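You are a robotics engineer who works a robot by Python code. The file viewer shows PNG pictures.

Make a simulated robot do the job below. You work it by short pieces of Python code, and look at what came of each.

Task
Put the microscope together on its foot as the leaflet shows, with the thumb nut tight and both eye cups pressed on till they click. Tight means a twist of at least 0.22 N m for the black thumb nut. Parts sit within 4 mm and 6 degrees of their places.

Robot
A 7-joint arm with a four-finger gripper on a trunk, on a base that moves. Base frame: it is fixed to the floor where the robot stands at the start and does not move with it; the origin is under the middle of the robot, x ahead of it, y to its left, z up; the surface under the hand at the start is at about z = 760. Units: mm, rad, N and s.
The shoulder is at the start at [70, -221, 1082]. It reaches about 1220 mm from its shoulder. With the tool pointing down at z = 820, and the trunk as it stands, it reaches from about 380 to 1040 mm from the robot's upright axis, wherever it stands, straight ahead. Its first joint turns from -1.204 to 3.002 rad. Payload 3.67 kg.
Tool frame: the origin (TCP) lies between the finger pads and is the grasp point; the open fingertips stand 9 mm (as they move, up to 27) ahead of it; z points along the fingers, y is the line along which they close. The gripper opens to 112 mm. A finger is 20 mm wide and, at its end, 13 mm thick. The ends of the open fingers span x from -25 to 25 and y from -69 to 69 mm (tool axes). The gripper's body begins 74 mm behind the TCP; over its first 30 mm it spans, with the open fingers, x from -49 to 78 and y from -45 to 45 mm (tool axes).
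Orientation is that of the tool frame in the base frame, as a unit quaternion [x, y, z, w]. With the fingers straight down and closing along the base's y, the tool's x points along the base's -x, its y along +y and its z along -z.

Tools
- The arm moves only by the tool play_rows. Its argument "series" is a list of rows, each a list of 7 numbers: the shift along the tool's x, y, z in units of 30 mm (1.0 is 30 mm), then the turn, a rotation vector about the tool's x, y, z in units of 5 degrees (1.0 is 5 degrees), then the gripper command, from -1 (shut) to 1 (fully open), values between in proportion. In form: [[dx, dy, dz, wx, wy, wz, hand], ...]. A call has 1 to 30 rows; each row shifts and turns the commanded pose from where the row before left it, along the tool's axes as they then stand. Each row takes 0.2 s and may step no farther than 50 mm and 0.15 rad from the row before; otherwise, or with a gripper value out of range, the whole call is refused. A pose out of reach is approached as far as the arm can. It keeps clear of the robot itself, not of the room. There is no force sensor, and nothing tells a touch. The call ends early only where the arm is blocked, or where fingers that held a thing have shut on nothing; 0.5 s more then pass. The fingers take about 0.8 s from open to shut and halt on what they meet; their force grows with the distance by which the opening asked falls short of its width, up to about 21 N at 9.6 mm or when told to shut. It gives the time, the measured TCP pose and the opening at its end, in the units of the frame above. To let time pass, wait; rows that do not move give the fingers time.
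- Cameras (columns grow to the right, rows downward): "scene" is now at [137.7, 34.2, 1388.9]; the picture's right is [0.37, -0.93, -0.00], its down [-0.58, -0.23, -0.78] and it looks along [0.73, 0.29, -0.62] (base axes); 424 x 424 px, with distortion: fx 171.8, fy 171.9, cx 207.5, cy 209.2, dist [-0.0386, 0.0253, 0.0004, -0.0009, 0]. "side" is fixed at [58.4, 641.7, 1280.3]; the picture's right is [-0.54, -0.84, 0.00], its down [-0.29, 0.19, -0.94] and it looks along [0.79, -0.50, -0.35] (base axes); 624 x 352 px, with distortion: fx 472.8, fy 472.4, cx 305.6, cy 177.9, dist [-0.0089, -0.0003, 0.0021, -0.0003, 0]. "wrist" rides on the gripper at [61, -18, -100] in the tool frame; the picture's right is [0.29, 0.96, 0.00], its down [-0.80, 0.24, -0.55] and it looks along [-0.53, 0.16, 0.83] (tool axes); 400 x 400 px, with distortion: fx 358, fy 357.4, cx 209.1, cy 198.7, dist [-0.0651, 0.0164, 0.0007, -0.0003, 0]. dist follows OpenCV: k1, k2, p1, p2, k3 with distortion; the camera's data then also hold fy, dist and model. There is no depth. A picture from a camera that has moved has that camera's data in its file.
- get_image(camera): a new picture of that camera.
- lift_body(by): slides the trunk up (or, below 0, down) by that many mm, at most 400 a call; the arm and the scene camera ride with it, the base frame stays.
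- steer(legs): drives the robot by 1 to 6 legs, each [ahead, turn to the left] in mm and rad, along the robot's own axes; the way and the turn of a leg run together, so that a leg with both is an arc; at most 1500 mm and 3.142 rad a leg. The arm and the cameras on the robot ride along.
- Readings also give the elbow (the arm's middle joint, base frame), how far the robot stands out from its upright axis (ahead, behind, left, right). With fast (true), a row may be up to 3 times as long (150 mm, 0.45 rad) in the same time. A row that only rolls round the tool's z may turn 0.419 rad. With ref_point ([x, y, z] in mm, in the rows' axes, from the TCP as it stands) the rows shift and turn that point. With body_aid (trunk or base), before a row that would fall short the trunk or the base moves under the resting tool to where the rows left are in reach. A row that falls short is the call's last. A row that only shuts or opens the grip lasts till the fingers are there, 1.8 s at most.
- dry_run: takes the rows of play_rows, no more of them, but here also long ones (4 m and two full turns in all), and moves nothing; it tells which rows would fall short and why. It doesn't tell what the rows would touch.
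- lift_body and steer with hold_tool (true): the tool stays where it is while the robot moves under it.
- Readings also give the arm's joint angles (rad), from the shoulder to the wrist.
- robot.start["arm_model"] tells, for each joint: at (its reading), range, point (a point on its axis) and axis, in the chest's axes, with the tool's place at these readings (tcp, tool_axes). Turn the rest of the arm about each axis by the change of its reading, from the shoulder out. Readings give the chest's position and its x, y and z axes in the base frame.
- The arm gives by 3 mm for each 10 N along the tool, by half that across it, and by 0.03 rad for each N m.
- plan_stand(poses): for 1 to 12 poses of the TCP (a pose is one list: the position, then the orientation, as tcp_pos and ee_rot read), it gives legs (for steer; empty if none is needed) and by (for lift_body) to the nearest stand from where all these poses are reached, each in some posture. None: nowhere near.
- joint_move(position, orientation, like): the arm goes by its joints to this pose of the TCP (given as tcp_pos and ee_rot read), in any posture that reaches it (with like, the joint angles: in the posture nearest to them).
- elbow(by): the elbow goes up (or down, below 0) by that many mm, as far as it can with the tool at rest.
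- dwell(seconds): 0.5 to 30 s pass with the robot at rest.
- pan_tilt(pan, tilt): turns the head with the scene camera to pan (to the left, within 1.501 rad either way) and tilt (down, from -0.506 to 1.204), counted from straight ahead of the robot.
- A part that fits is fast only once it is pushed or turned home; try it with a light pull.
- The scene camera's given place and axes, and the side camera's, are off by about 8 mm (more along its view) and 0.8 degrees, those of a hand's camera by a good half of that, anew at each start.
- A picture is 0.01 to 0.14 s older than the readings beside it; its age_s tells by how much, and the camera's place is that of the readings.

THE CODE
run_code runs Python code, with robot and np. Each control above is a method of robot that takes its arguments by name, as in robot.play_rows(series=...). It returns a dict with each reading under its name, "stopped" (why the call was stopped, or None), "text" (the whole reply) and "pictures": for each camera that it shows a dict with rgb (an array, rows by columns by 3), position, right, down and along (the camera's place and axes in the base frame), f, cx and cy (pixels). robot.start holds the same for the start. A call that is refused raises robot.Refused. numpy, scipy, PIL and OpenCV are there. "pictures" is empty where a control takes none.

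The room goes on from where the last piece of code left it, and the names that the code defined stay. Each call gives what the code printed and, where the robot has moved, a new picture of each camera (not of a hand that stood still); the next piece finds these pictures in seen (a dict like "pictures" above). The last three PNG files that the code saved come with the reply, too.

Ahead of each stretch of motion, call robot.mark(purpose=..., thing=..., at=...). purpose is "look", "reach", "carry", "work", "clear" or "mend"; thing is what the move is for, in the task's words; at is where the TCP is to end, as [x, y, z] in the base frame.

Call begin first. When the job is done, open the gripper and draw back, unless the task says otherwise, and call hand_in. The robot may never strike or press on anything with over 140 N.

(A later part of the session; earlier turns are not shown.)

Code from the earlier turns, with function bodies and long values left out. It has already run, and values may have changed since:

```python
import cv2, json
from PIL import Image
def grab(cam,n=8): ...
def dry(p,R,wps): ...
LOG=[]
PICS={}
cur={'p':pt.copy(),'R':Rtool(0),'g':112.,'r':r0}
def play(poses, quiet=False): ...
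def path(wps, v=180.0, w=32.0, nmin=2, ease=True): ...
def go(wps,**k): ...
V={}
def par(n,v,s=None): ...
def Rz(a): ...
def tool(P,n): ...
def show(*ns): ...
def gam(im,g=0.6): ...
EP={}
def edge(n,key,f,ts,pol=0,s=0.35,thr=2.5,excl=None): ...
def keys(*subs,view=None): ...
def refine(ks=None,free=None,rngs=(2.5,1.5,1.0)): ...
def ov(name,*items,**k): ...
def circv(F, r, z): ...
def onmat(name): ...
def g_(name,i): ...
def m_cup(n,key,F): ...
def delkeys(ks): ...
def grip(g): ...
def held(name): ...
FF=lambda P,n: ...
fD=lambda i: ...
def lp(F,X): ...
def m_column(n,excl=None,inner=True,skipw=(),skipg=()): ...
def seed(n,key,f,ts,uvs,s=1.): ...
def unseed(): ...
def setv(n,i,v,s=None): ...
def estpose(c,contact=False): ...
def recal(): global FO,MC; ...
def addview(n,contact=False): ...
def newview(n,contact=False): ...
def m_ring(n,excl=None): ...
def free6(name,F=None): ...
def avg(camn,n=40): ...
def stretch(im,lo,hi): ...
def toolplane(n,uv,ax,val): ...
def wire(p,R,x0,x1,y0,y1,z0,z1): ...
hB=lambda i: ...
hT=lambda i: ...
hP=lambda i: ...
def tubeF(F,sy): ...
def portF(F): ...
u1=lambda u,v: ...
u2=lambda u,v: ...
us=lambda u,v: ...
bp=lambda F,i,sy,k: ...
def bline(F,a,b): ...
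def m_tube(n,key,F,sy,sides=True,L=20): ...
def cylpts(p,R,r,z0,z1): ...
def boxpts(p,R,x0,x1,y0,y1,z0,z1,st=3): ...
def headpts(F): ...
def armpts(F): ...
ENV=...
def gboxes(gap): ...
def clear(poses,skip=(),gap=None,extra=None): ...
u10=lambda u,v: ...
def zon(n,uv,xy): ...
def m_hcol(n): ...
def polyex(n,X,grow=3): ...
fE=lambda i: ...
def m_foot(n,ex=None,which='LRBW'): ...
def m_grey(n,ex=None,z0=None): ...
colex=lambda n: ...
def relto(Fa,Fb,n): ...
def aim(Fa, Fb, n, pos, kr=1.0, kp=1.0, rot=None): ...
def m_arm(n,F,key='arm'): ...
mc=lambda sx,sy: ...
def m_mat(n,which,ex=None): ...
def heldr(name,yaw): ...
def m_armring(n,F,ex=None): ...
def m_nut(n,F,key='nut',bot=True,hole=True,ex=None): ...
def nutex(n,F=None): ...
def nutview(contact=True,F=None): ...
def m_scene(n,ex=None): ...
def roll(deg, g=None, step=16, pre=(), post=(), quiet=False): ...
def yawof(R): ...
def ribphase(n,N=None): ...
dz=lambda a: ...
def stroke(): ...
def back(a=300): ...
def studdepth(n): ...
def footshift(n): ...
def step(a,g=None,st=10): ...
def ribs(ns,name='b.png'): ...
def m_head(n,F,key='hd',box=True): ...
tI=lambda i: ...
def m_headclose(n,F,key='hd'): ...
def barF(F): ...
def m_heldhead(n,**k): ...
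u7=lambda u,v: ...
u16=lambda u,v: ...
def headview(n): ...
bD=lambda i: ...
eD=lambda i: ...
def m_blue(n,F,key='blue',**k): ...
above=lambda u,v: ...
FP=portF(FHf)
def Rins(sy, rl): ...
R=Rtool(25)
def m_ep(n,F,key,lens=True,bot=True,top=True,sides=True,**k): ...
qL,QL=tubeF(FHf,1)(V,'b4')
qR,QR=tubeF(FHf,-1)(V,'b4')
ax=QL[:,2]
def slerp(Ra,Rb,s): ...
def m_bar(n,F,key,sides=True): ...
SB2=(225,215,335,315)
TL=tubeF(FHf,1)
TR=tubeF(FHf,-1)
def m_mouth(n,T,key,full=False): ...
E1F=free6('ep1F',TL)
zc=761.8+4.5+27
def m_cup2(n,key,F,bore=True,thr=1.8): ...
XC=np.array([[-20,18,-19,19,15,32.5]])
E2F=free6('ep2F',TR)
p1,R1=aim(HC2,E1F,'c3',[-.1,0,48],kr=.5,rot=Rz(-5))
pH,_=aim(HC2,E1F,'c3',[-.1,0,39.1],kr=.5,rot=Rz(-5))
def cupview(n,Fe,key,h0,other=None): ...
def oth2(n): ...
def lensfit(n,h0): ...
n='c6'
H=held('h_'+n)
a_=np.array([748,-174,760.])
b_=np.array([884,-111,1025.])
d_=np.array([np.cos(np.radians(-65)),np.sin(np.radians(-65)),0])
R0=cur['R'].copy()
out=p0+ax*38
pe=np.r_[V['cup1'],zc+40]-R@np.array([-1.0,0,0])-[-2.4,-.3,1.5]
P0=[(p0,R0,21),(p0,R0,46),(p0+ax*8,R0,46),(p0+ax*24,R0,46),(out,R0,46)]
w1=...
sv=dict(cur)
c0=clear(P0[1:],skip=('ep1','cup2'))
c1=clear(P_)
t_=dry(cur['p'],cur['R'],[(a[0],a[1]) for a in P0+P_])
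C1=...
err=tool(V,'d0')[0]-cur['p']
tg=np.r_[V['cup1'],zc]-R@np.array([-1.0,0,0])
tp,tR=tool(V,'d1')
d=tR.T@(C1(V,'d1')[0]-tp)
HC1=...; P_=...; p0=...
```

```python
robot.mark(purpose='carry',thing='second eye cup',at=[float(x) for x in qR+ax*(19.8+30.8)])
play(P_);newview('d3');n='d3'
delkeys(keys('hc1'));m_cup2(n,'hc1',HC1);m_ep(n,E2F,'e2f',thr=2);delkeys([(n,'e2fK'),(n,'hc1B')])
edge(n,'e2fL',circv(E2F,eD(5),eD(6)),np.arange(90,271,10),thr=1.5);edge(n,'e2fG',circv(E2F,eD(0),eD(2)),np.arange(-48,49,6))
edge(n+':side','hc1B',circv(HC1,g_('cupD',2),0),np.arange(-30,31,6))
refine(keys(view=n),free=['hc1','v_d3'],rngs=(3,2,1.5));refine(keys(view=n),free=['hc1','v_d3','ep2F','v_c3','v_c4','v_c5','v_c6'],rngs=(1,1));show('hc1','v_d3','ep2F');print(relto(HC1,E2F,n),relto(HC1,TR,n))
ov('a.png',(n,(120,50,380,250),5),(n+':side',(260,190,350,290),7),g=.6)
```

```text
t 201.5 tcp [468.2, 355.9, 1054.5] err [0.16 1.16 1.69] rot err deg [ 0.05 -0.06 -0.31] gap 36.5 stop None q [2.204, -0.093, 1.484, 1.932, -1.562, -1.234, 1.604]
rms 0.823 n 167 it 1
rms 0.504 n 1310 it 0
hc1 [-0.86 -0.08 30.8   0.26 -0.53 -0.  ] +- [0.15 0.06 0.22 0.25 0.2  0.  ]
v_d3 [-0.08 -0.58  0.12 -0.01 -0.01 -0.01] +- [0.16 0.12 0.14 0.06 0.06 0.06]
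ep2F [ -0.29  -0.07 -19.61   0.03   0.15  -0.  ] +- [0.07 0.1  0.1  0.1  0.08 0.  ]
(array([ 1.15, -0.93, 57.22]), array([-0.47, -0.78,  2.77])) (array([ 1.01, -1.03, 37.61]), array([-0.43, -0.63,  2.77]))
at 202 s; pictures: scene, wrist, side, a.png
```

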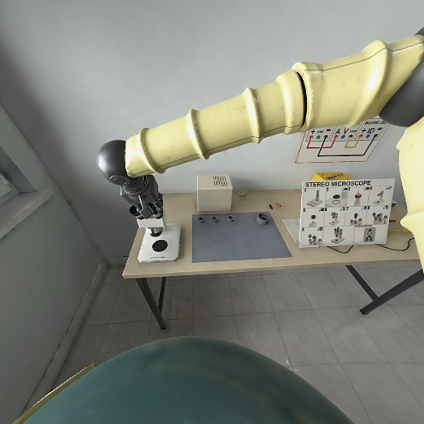

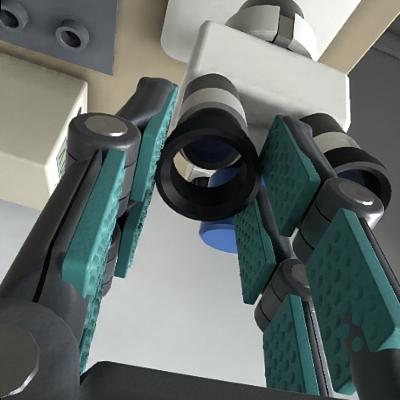

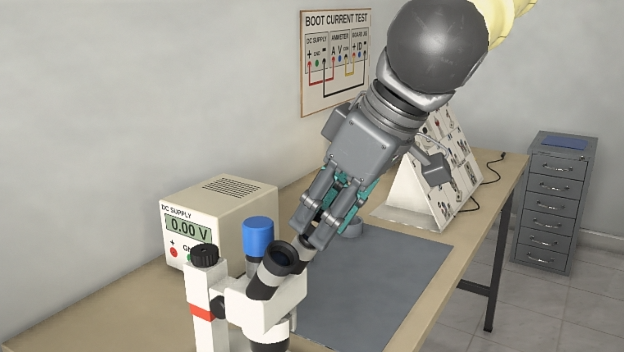

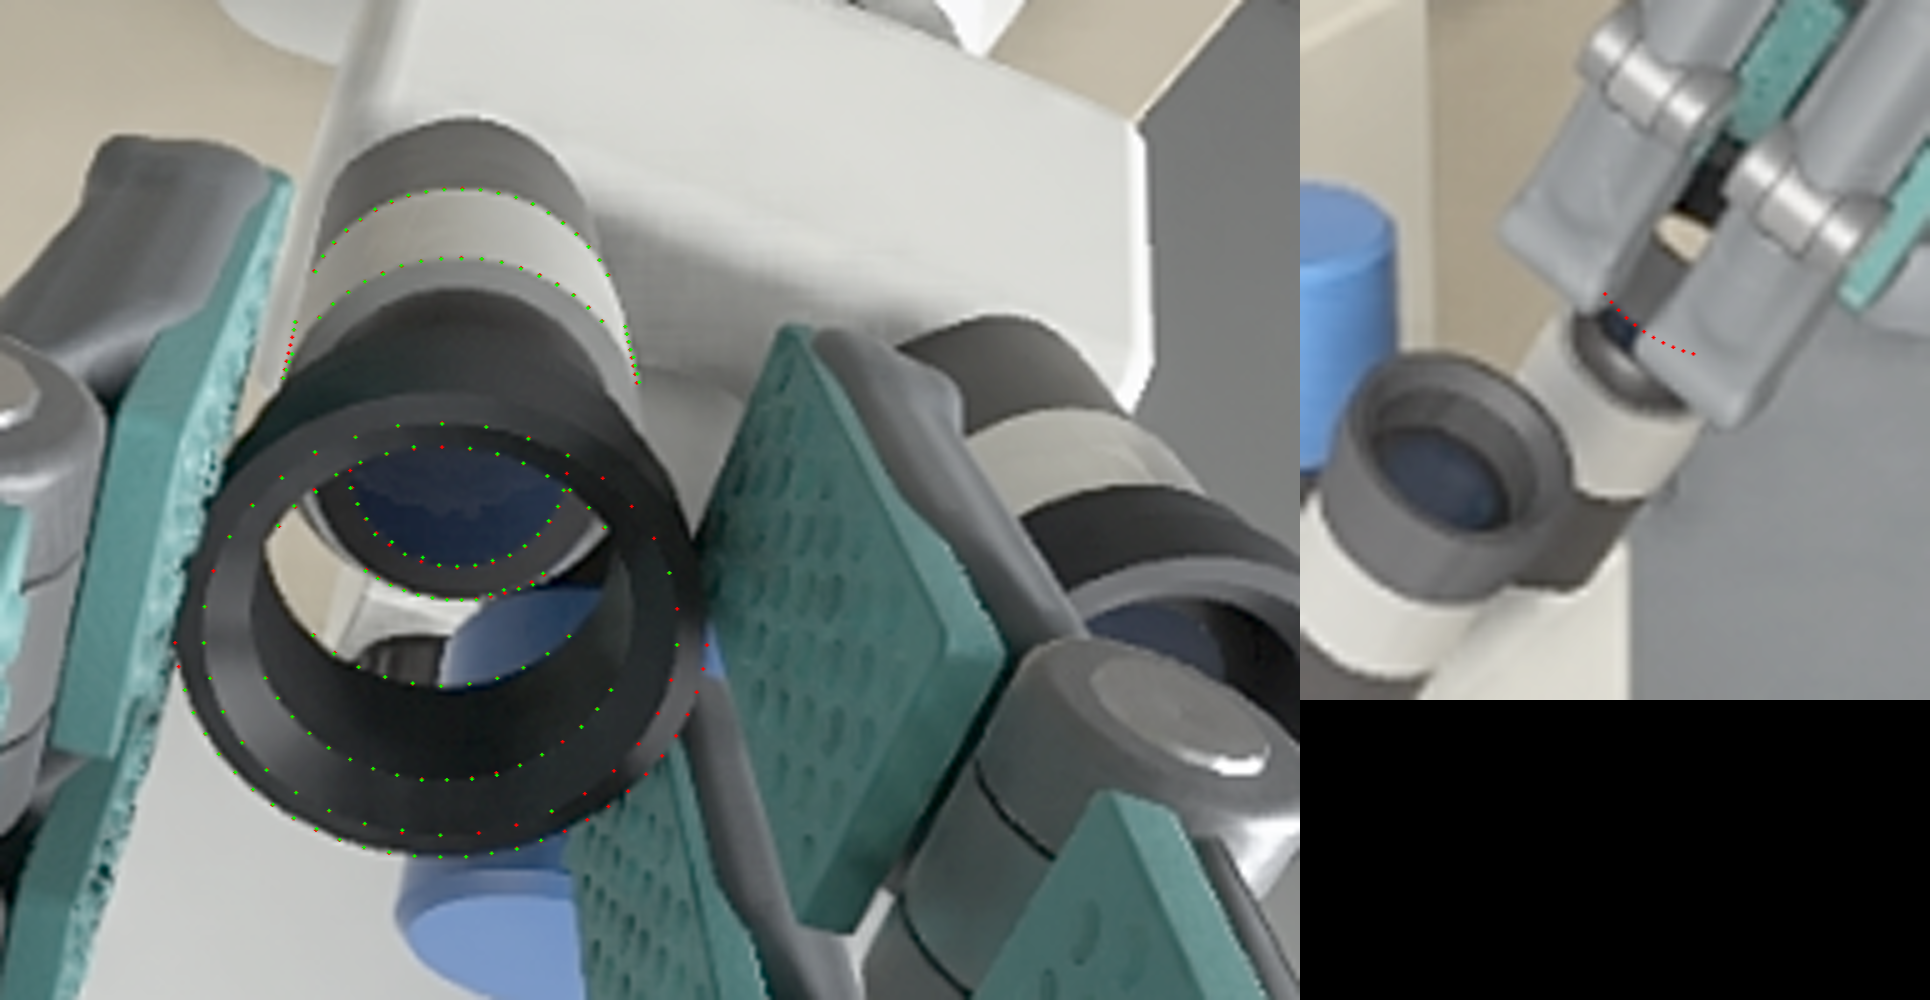

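```python
print('free err',QL.T@(tool(V,'d3')[0]-PICS['d3']['cp']))
p1,R1=aim(HC1,E2F,'d3',[.4,-.25,50],kr=.6,rot=Rz(3));pH,_=aim(HC1,E2F,'d3',[.4,-.25,39.4],kr=.6,rot=Rz(3));p2=pH-ax*6
robot.mark(purpose='work',thing='second eye cup',at=[float(x) for x in qR+ax*(19.8+30.8)])
go([(p1,R1),(p2,R1)],v=16)
def chk(n,h0):
    newview(n,contact=True);par('h_'+n,h0,[1,1,6,2,2,.001]);H=held('h_'+n);m_cup2(n,'hc',H,bore=False)
    refine(keys(view=n),free=['h_'+n],rngs=(3,2,1.5,1));show('h_'+n);print(relto(H,E2F,n),QL.T@(tool(V,n)[0]-cur['p']));lensfit(n,V['h_'+n])
chk('d4',V['hc1'])
ov('a.png',('d4',(140,70,280,230),5),('d4:side',(270,210,335,280),11),g=.6)
```

```text
free err [0.72 0.21 1.82]
t 203.5 tcp [475.5, 359.1, 1039.5] err [-2.68 -0.97  7.59] rot err deg [-0.01 -0.13 -0.08] gap 36.5 stop None q [2.183, -0.103, 1.463, 1.922, -1.578, -1.218, 1.593]
rms 0.325 n 89 it 0
h_d4 [-0.87 -0.08 30.8   0.24 -0.57 -0.  ] +- [0.1  0.08 0.14 0.35 0.24 0.  ]
(array([ 0.54,  0.21, 39.55]), array([-0.11, -0.35,  3.17])) [0.86 0.62 7.97]
rms 0.277 n 50 it 1
d4 eyepiece in tool [-1.02 -0.21 70.62  0.15 -0.33  0.  ] cup above ep origin 39.81552900952512
at 204 s; pictures: scene, wrist, side, a.png
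```

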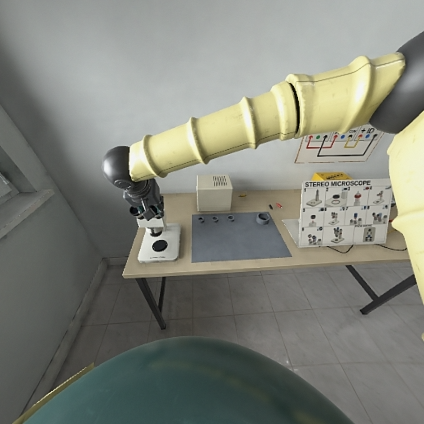

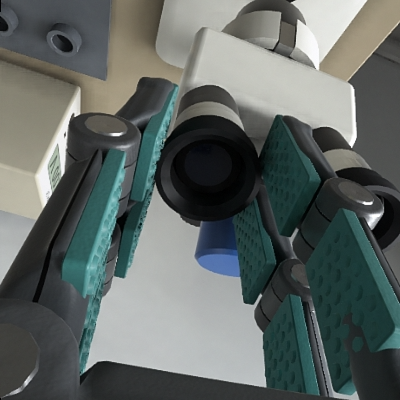

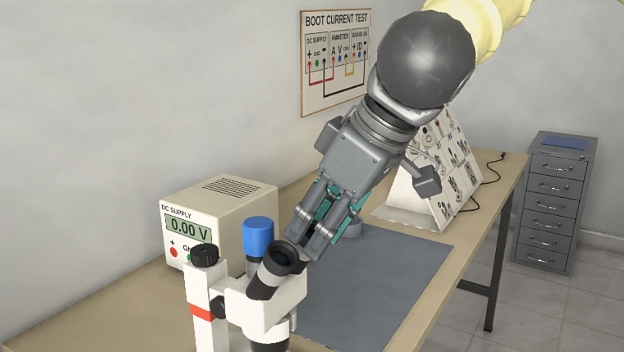

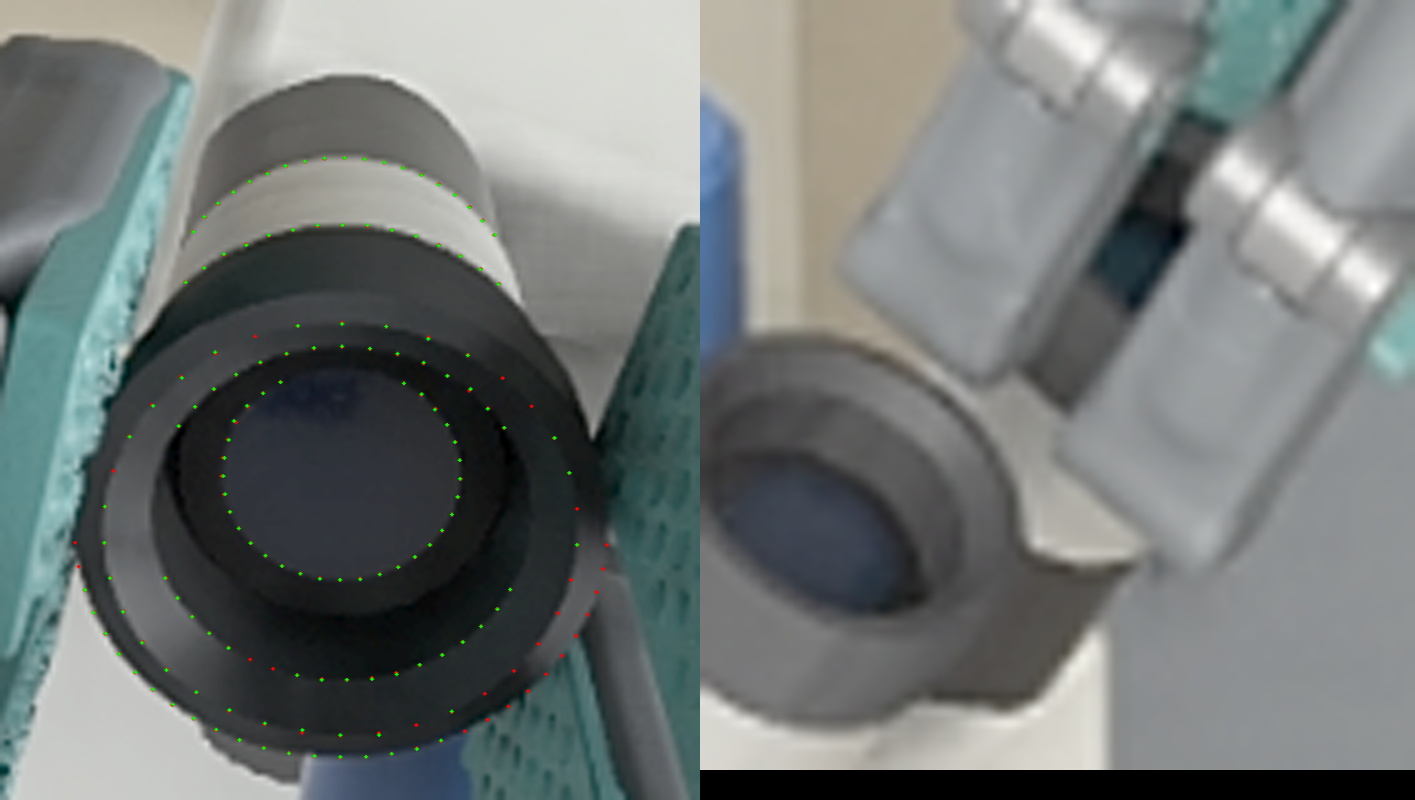

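```python
go([(pH+ax*3.0,R1)],v=18)
chk('d5',V['h_d4'])
ov('a.png',('d5',(140,70,280,230),5),('d5:side',(270,210,335,280),11),g=.6)
```

```text
t 204.7 tcp [473.2, 357.8, 1041.3] err [-0.9  -0.37  1.59] rot err deg [-0.23  0.16  0.01] gap 36.5 stop None q [2.189, -0.101, 1.466, 1.922, -1.566, -1.218, 1.588]
rms 0.323 n 90 it 0
h_d5 [-0.87 -0.08 30.79  0.2  -0.59 -0.  ] +- [0.1  0.08 0.14 0.35 0.24 0.  ]
(array([-0.35,  0.04, 42.48]), array([-0.05, -0.04,  3.24])) [0.16 0.45 1.9 ]
rms 0.257 n 50 it 0
d5 eyepiece in tool [-1.03 -0.21 70.5   0.12 -0.44 -0.  ] cup above ep origin 39.70763297277172
at 205 s; pictures: scene, wrist, side, a.png
```

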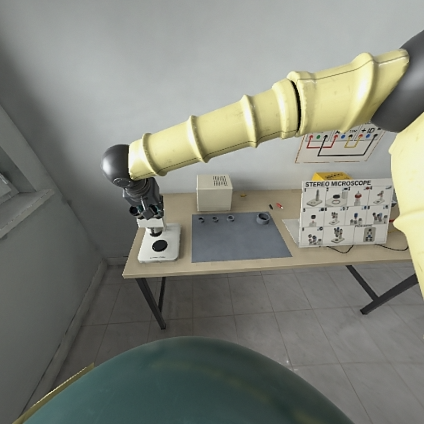

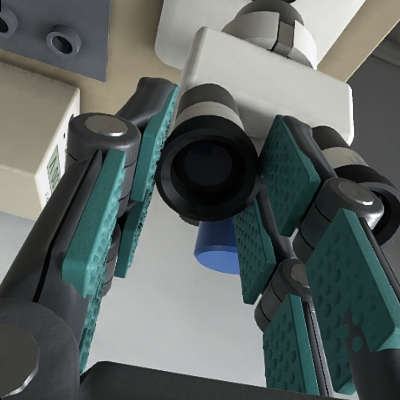

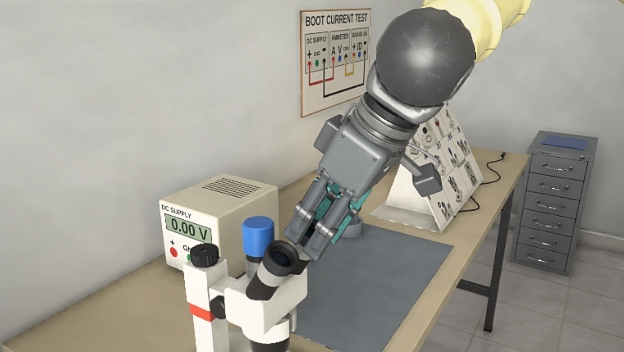

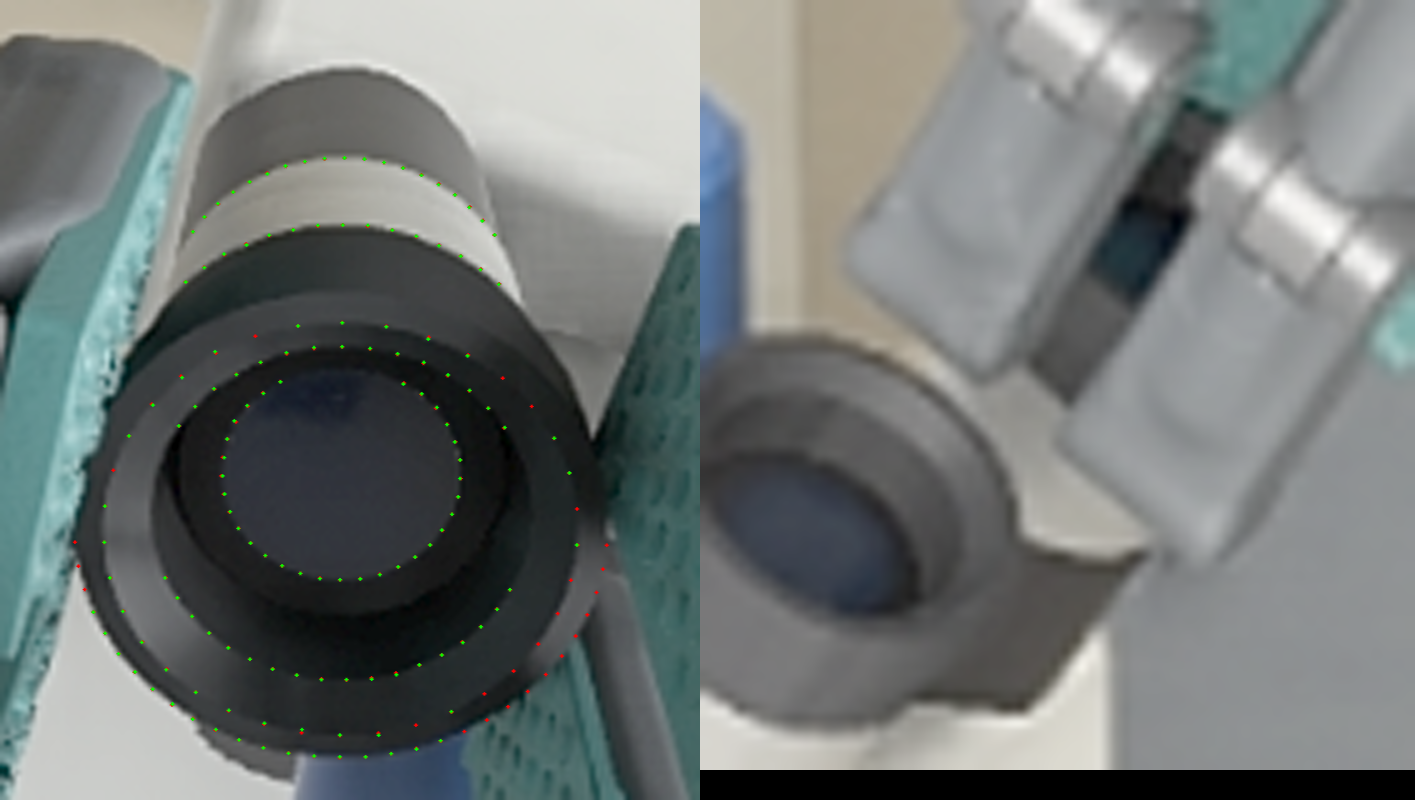

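```python
p0=pH-ax*1.8;R0=cur['R'].copy()
go([(p0,R0)],v=16)
out=p0+ax*140+np.array([25,-40,0])
robot.mark(purpose='clear',thing='microscope',at=[float(x) for x in out])
play([(p0,R0,45),(p0+ax*8,R0,45),(p0+ax*24,R0,45),(p0+ax*48,R0,45),(p0+ax*78+[4,-6,0],R0,70),(p0+ax*108+[13,-20,0],R0,95),(p0+ax*130+[21,-34,0],R0,112),(out,R0,112)])
newview('z0')
def crop(im,b,s,g=.8): return cv2.resize(gam(im[b[1]:b[3],b[0]:b[2]],g),None,fx=s,fy=s,interpolation=cv2.INTER_CUBIC)
sc=grab('scene',8)['rgb'];sd=grab('side',6)['rgb']
Image.fromarray(np.hstack([crop(sd,(170,202,340,352),6),crop(sc,(115,180,200,270),10)])).save('a.png')
Image.fromarray(crop(sc,(292,172,402,252),14,1)).save('b.png')
Image.fromarray(np.hstack([crop(robot.start['pictures']['scene']['rgb'],(100,150,424,300),3),crop(sc,(100,150,424,300),3)])).save('c.png')
```

```text
t 205.4 tcp [473.6, 359.4, 1040.2] err [-2.68  0.22  4.65] rot err deg [-0.04 -0.02 -0.08] gap 36.5 stop None q [2.187, -0.103, 1.463, 1.922, -1.571, -1.215, 1.59]
t 207.7 tcp [438.5, 289.4, 1159.7] err [ 0.7  -0.2   2.92] rot err deg [ 0.18 -0.08 -0.38] gap 111.7 stop None q [2.295, 0.063, 1.621, 2.007, -1.398, -1.328, 1.524]
at 208 s; pictures: scene, wrist, side, a.png, b.png, c.png
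```

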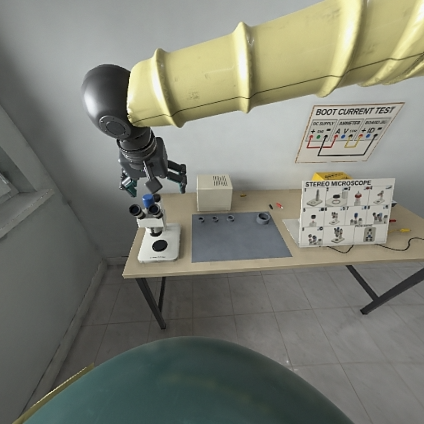

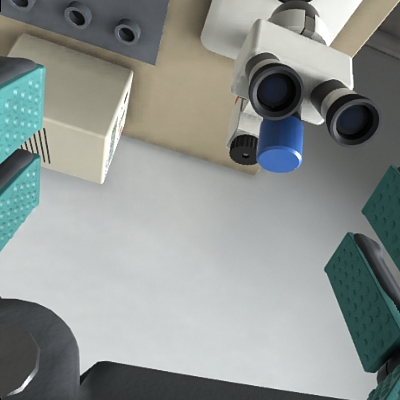

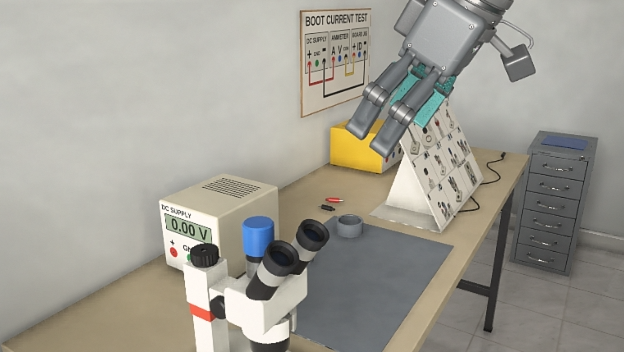

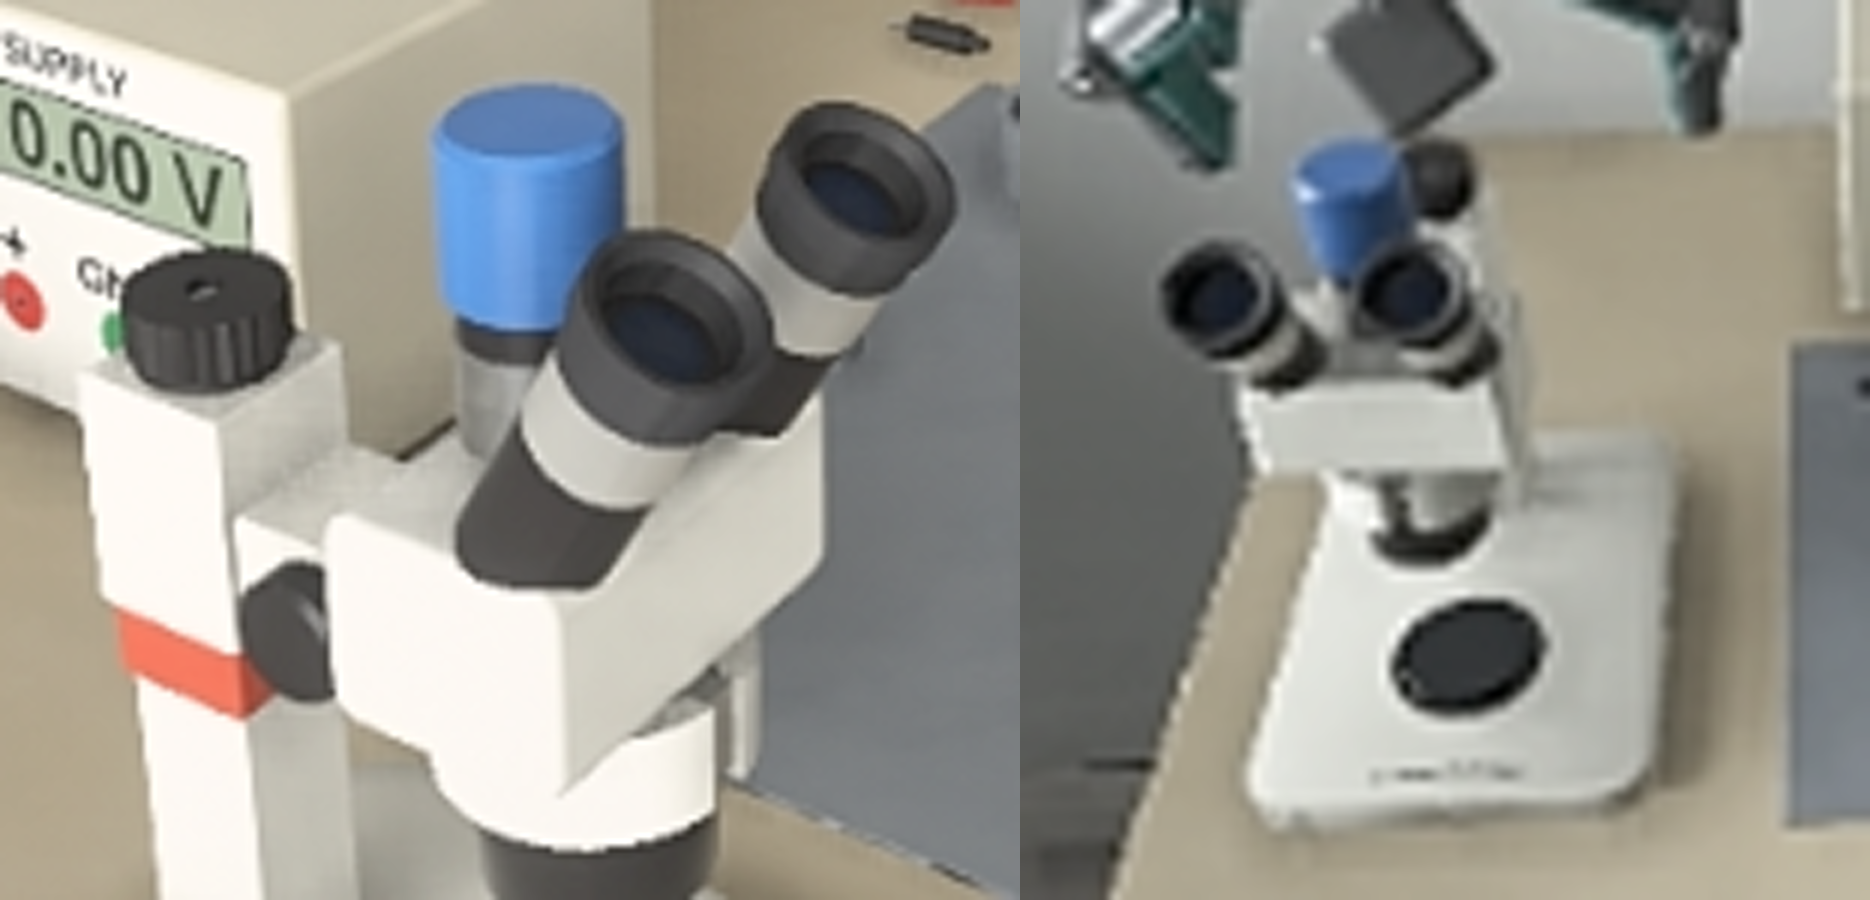

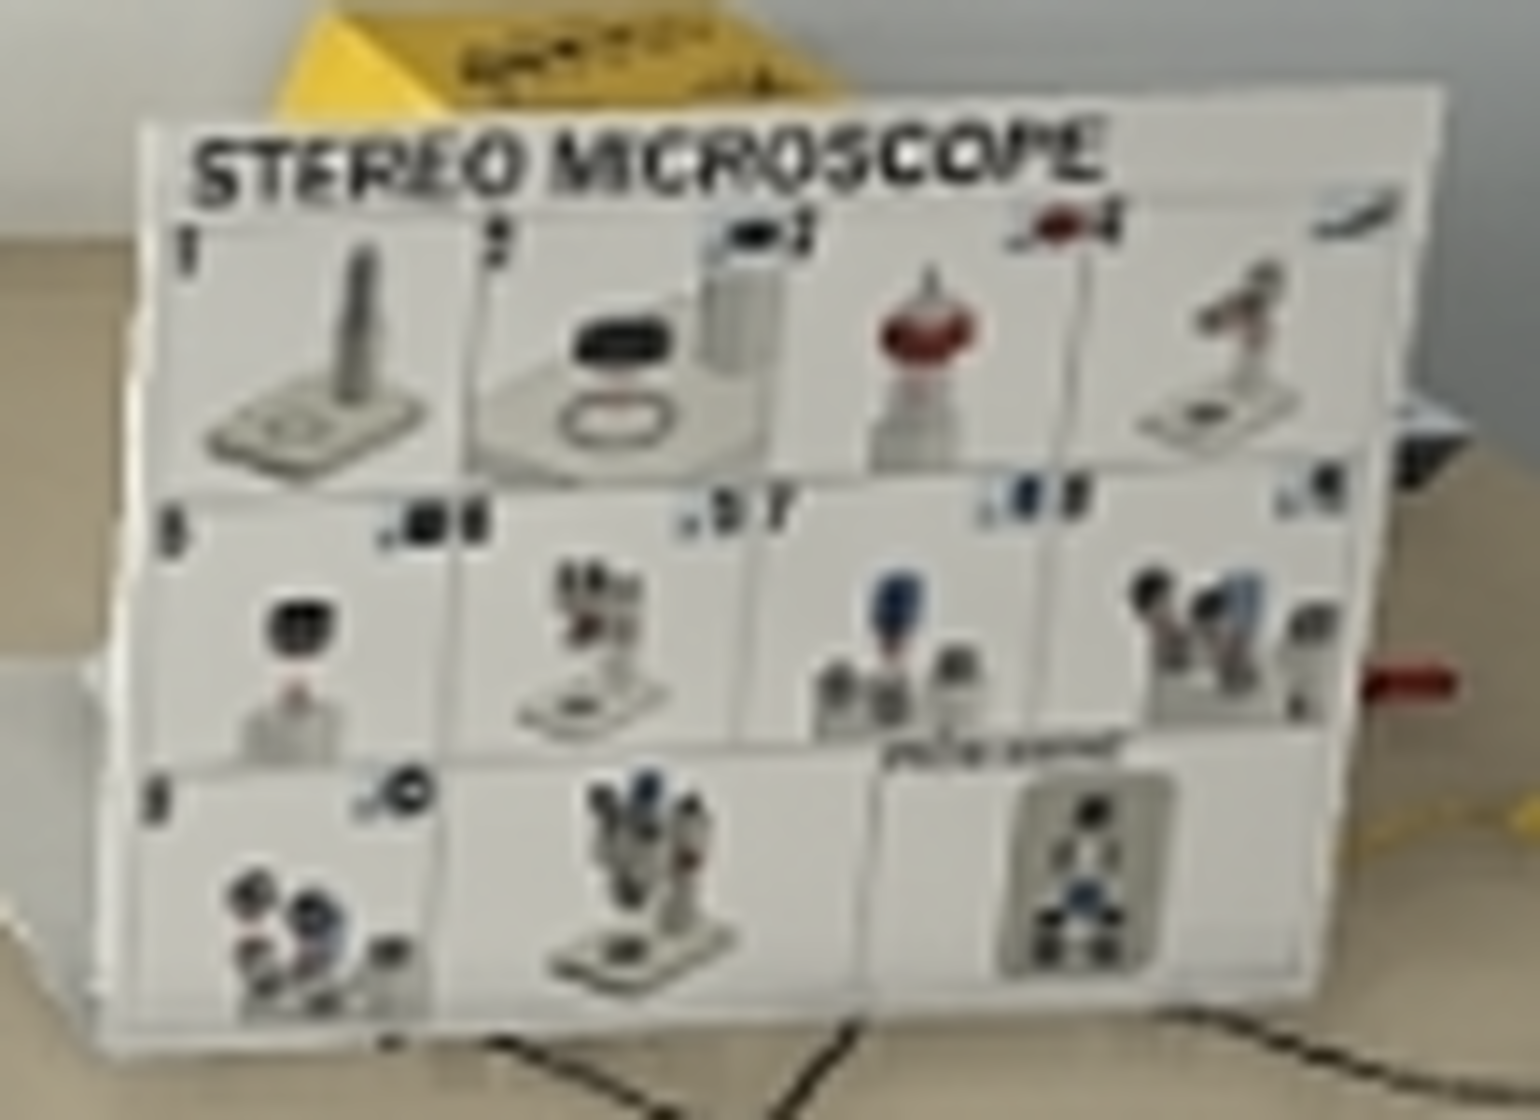

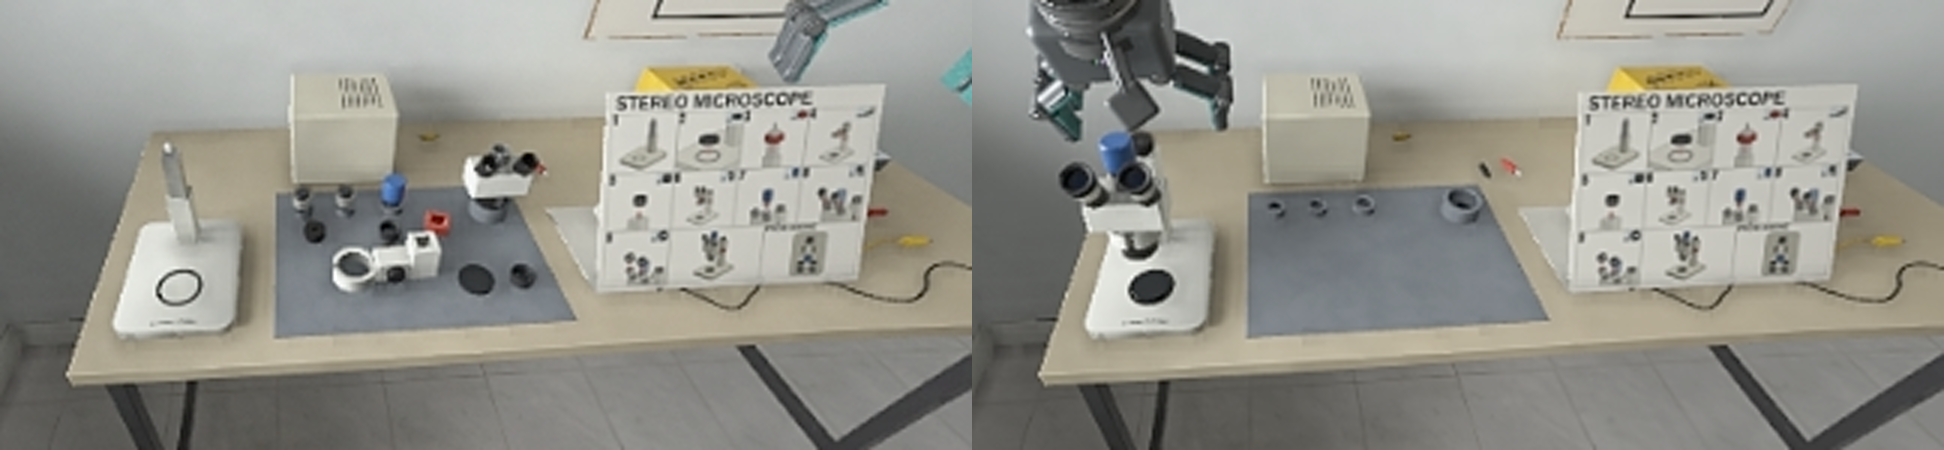

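```python
ks=[]
for nm,T in (('fcL',TL),('fcR',TR)):
    par(nm,[0,0,20.3,0,0,0],[2,2,3,3,3,.001]);F=free6(nm,T)
    for n in ('z0','z0:side'):
        m_cup2(n,nm,F,bore=False);edge(n,nm+'E',circv(F,eD(0),-20.4),np.arange(-40,41,8))
par('fb',[0,0,-19,0,0,0],[2,2,3,3,3,.001]);F=free6('fb',FP)
m_blue('z0',F,key='fb',bot=False);m_blue('c0:side',F,key='fb')
refine(keys('fcL','fcR','fb'),free=['fcL','fcR','fb','v_z0'],rngs=(2,1.5,1));show('fcL','fcR','fb','v_z0')
ov('a.png',('z0',(220,20,400,190),5),('z0:side',SB2,8))
```

```text
rms 0.514 n 582 it 3
fcL [-0.23  0.48 20.36 -0.48  0.   -0.  ] +- [0.12 0.27 0.27 0.22 0.31 0.  ]
fcR [-0.81  0.25 20.71 -0.49 -0.09 -0.  ] +- [0.12 0.29 0.25 0.22 0.26 0.  ]
fb [  0.42  -0.21 -19.5   -0.55  -1.24   0.  ] +- [0.65 0.57 0.21 0.57 0.72 0.  ]
v_z0 [-0.34 -0.07  0.08 -0.   -0.02  0.01] +- [0.28 0.26 0.24 0.05 0.05 0.06]
at 208 s; pictures: a.png
```

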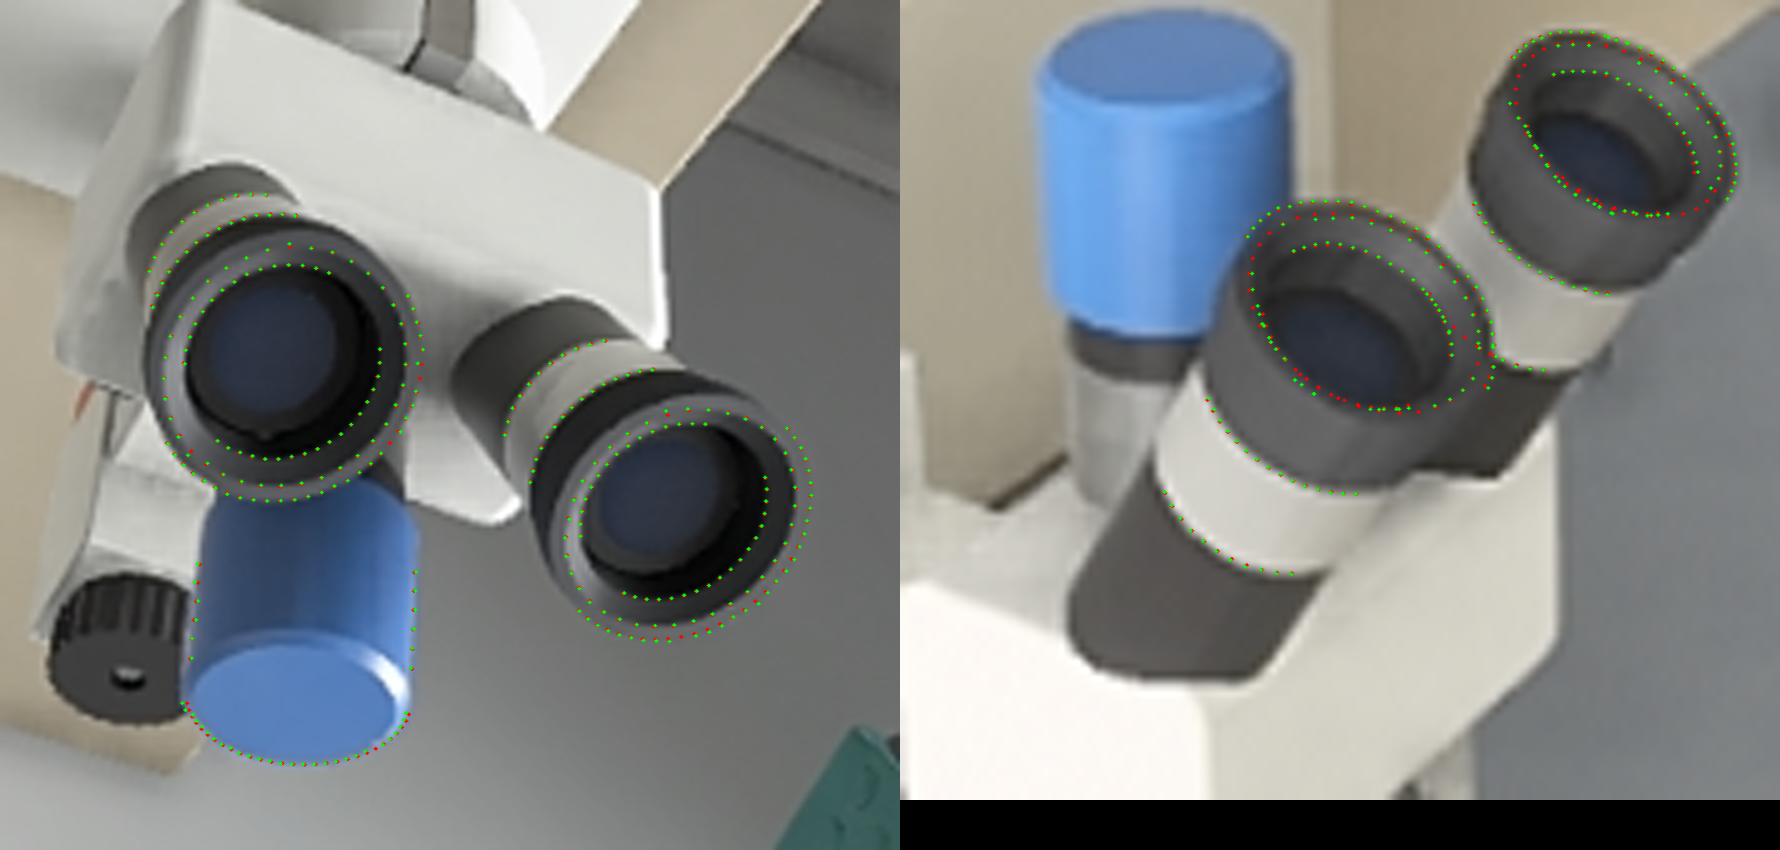

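Request:
hand_in()

```text
Handed in.
```

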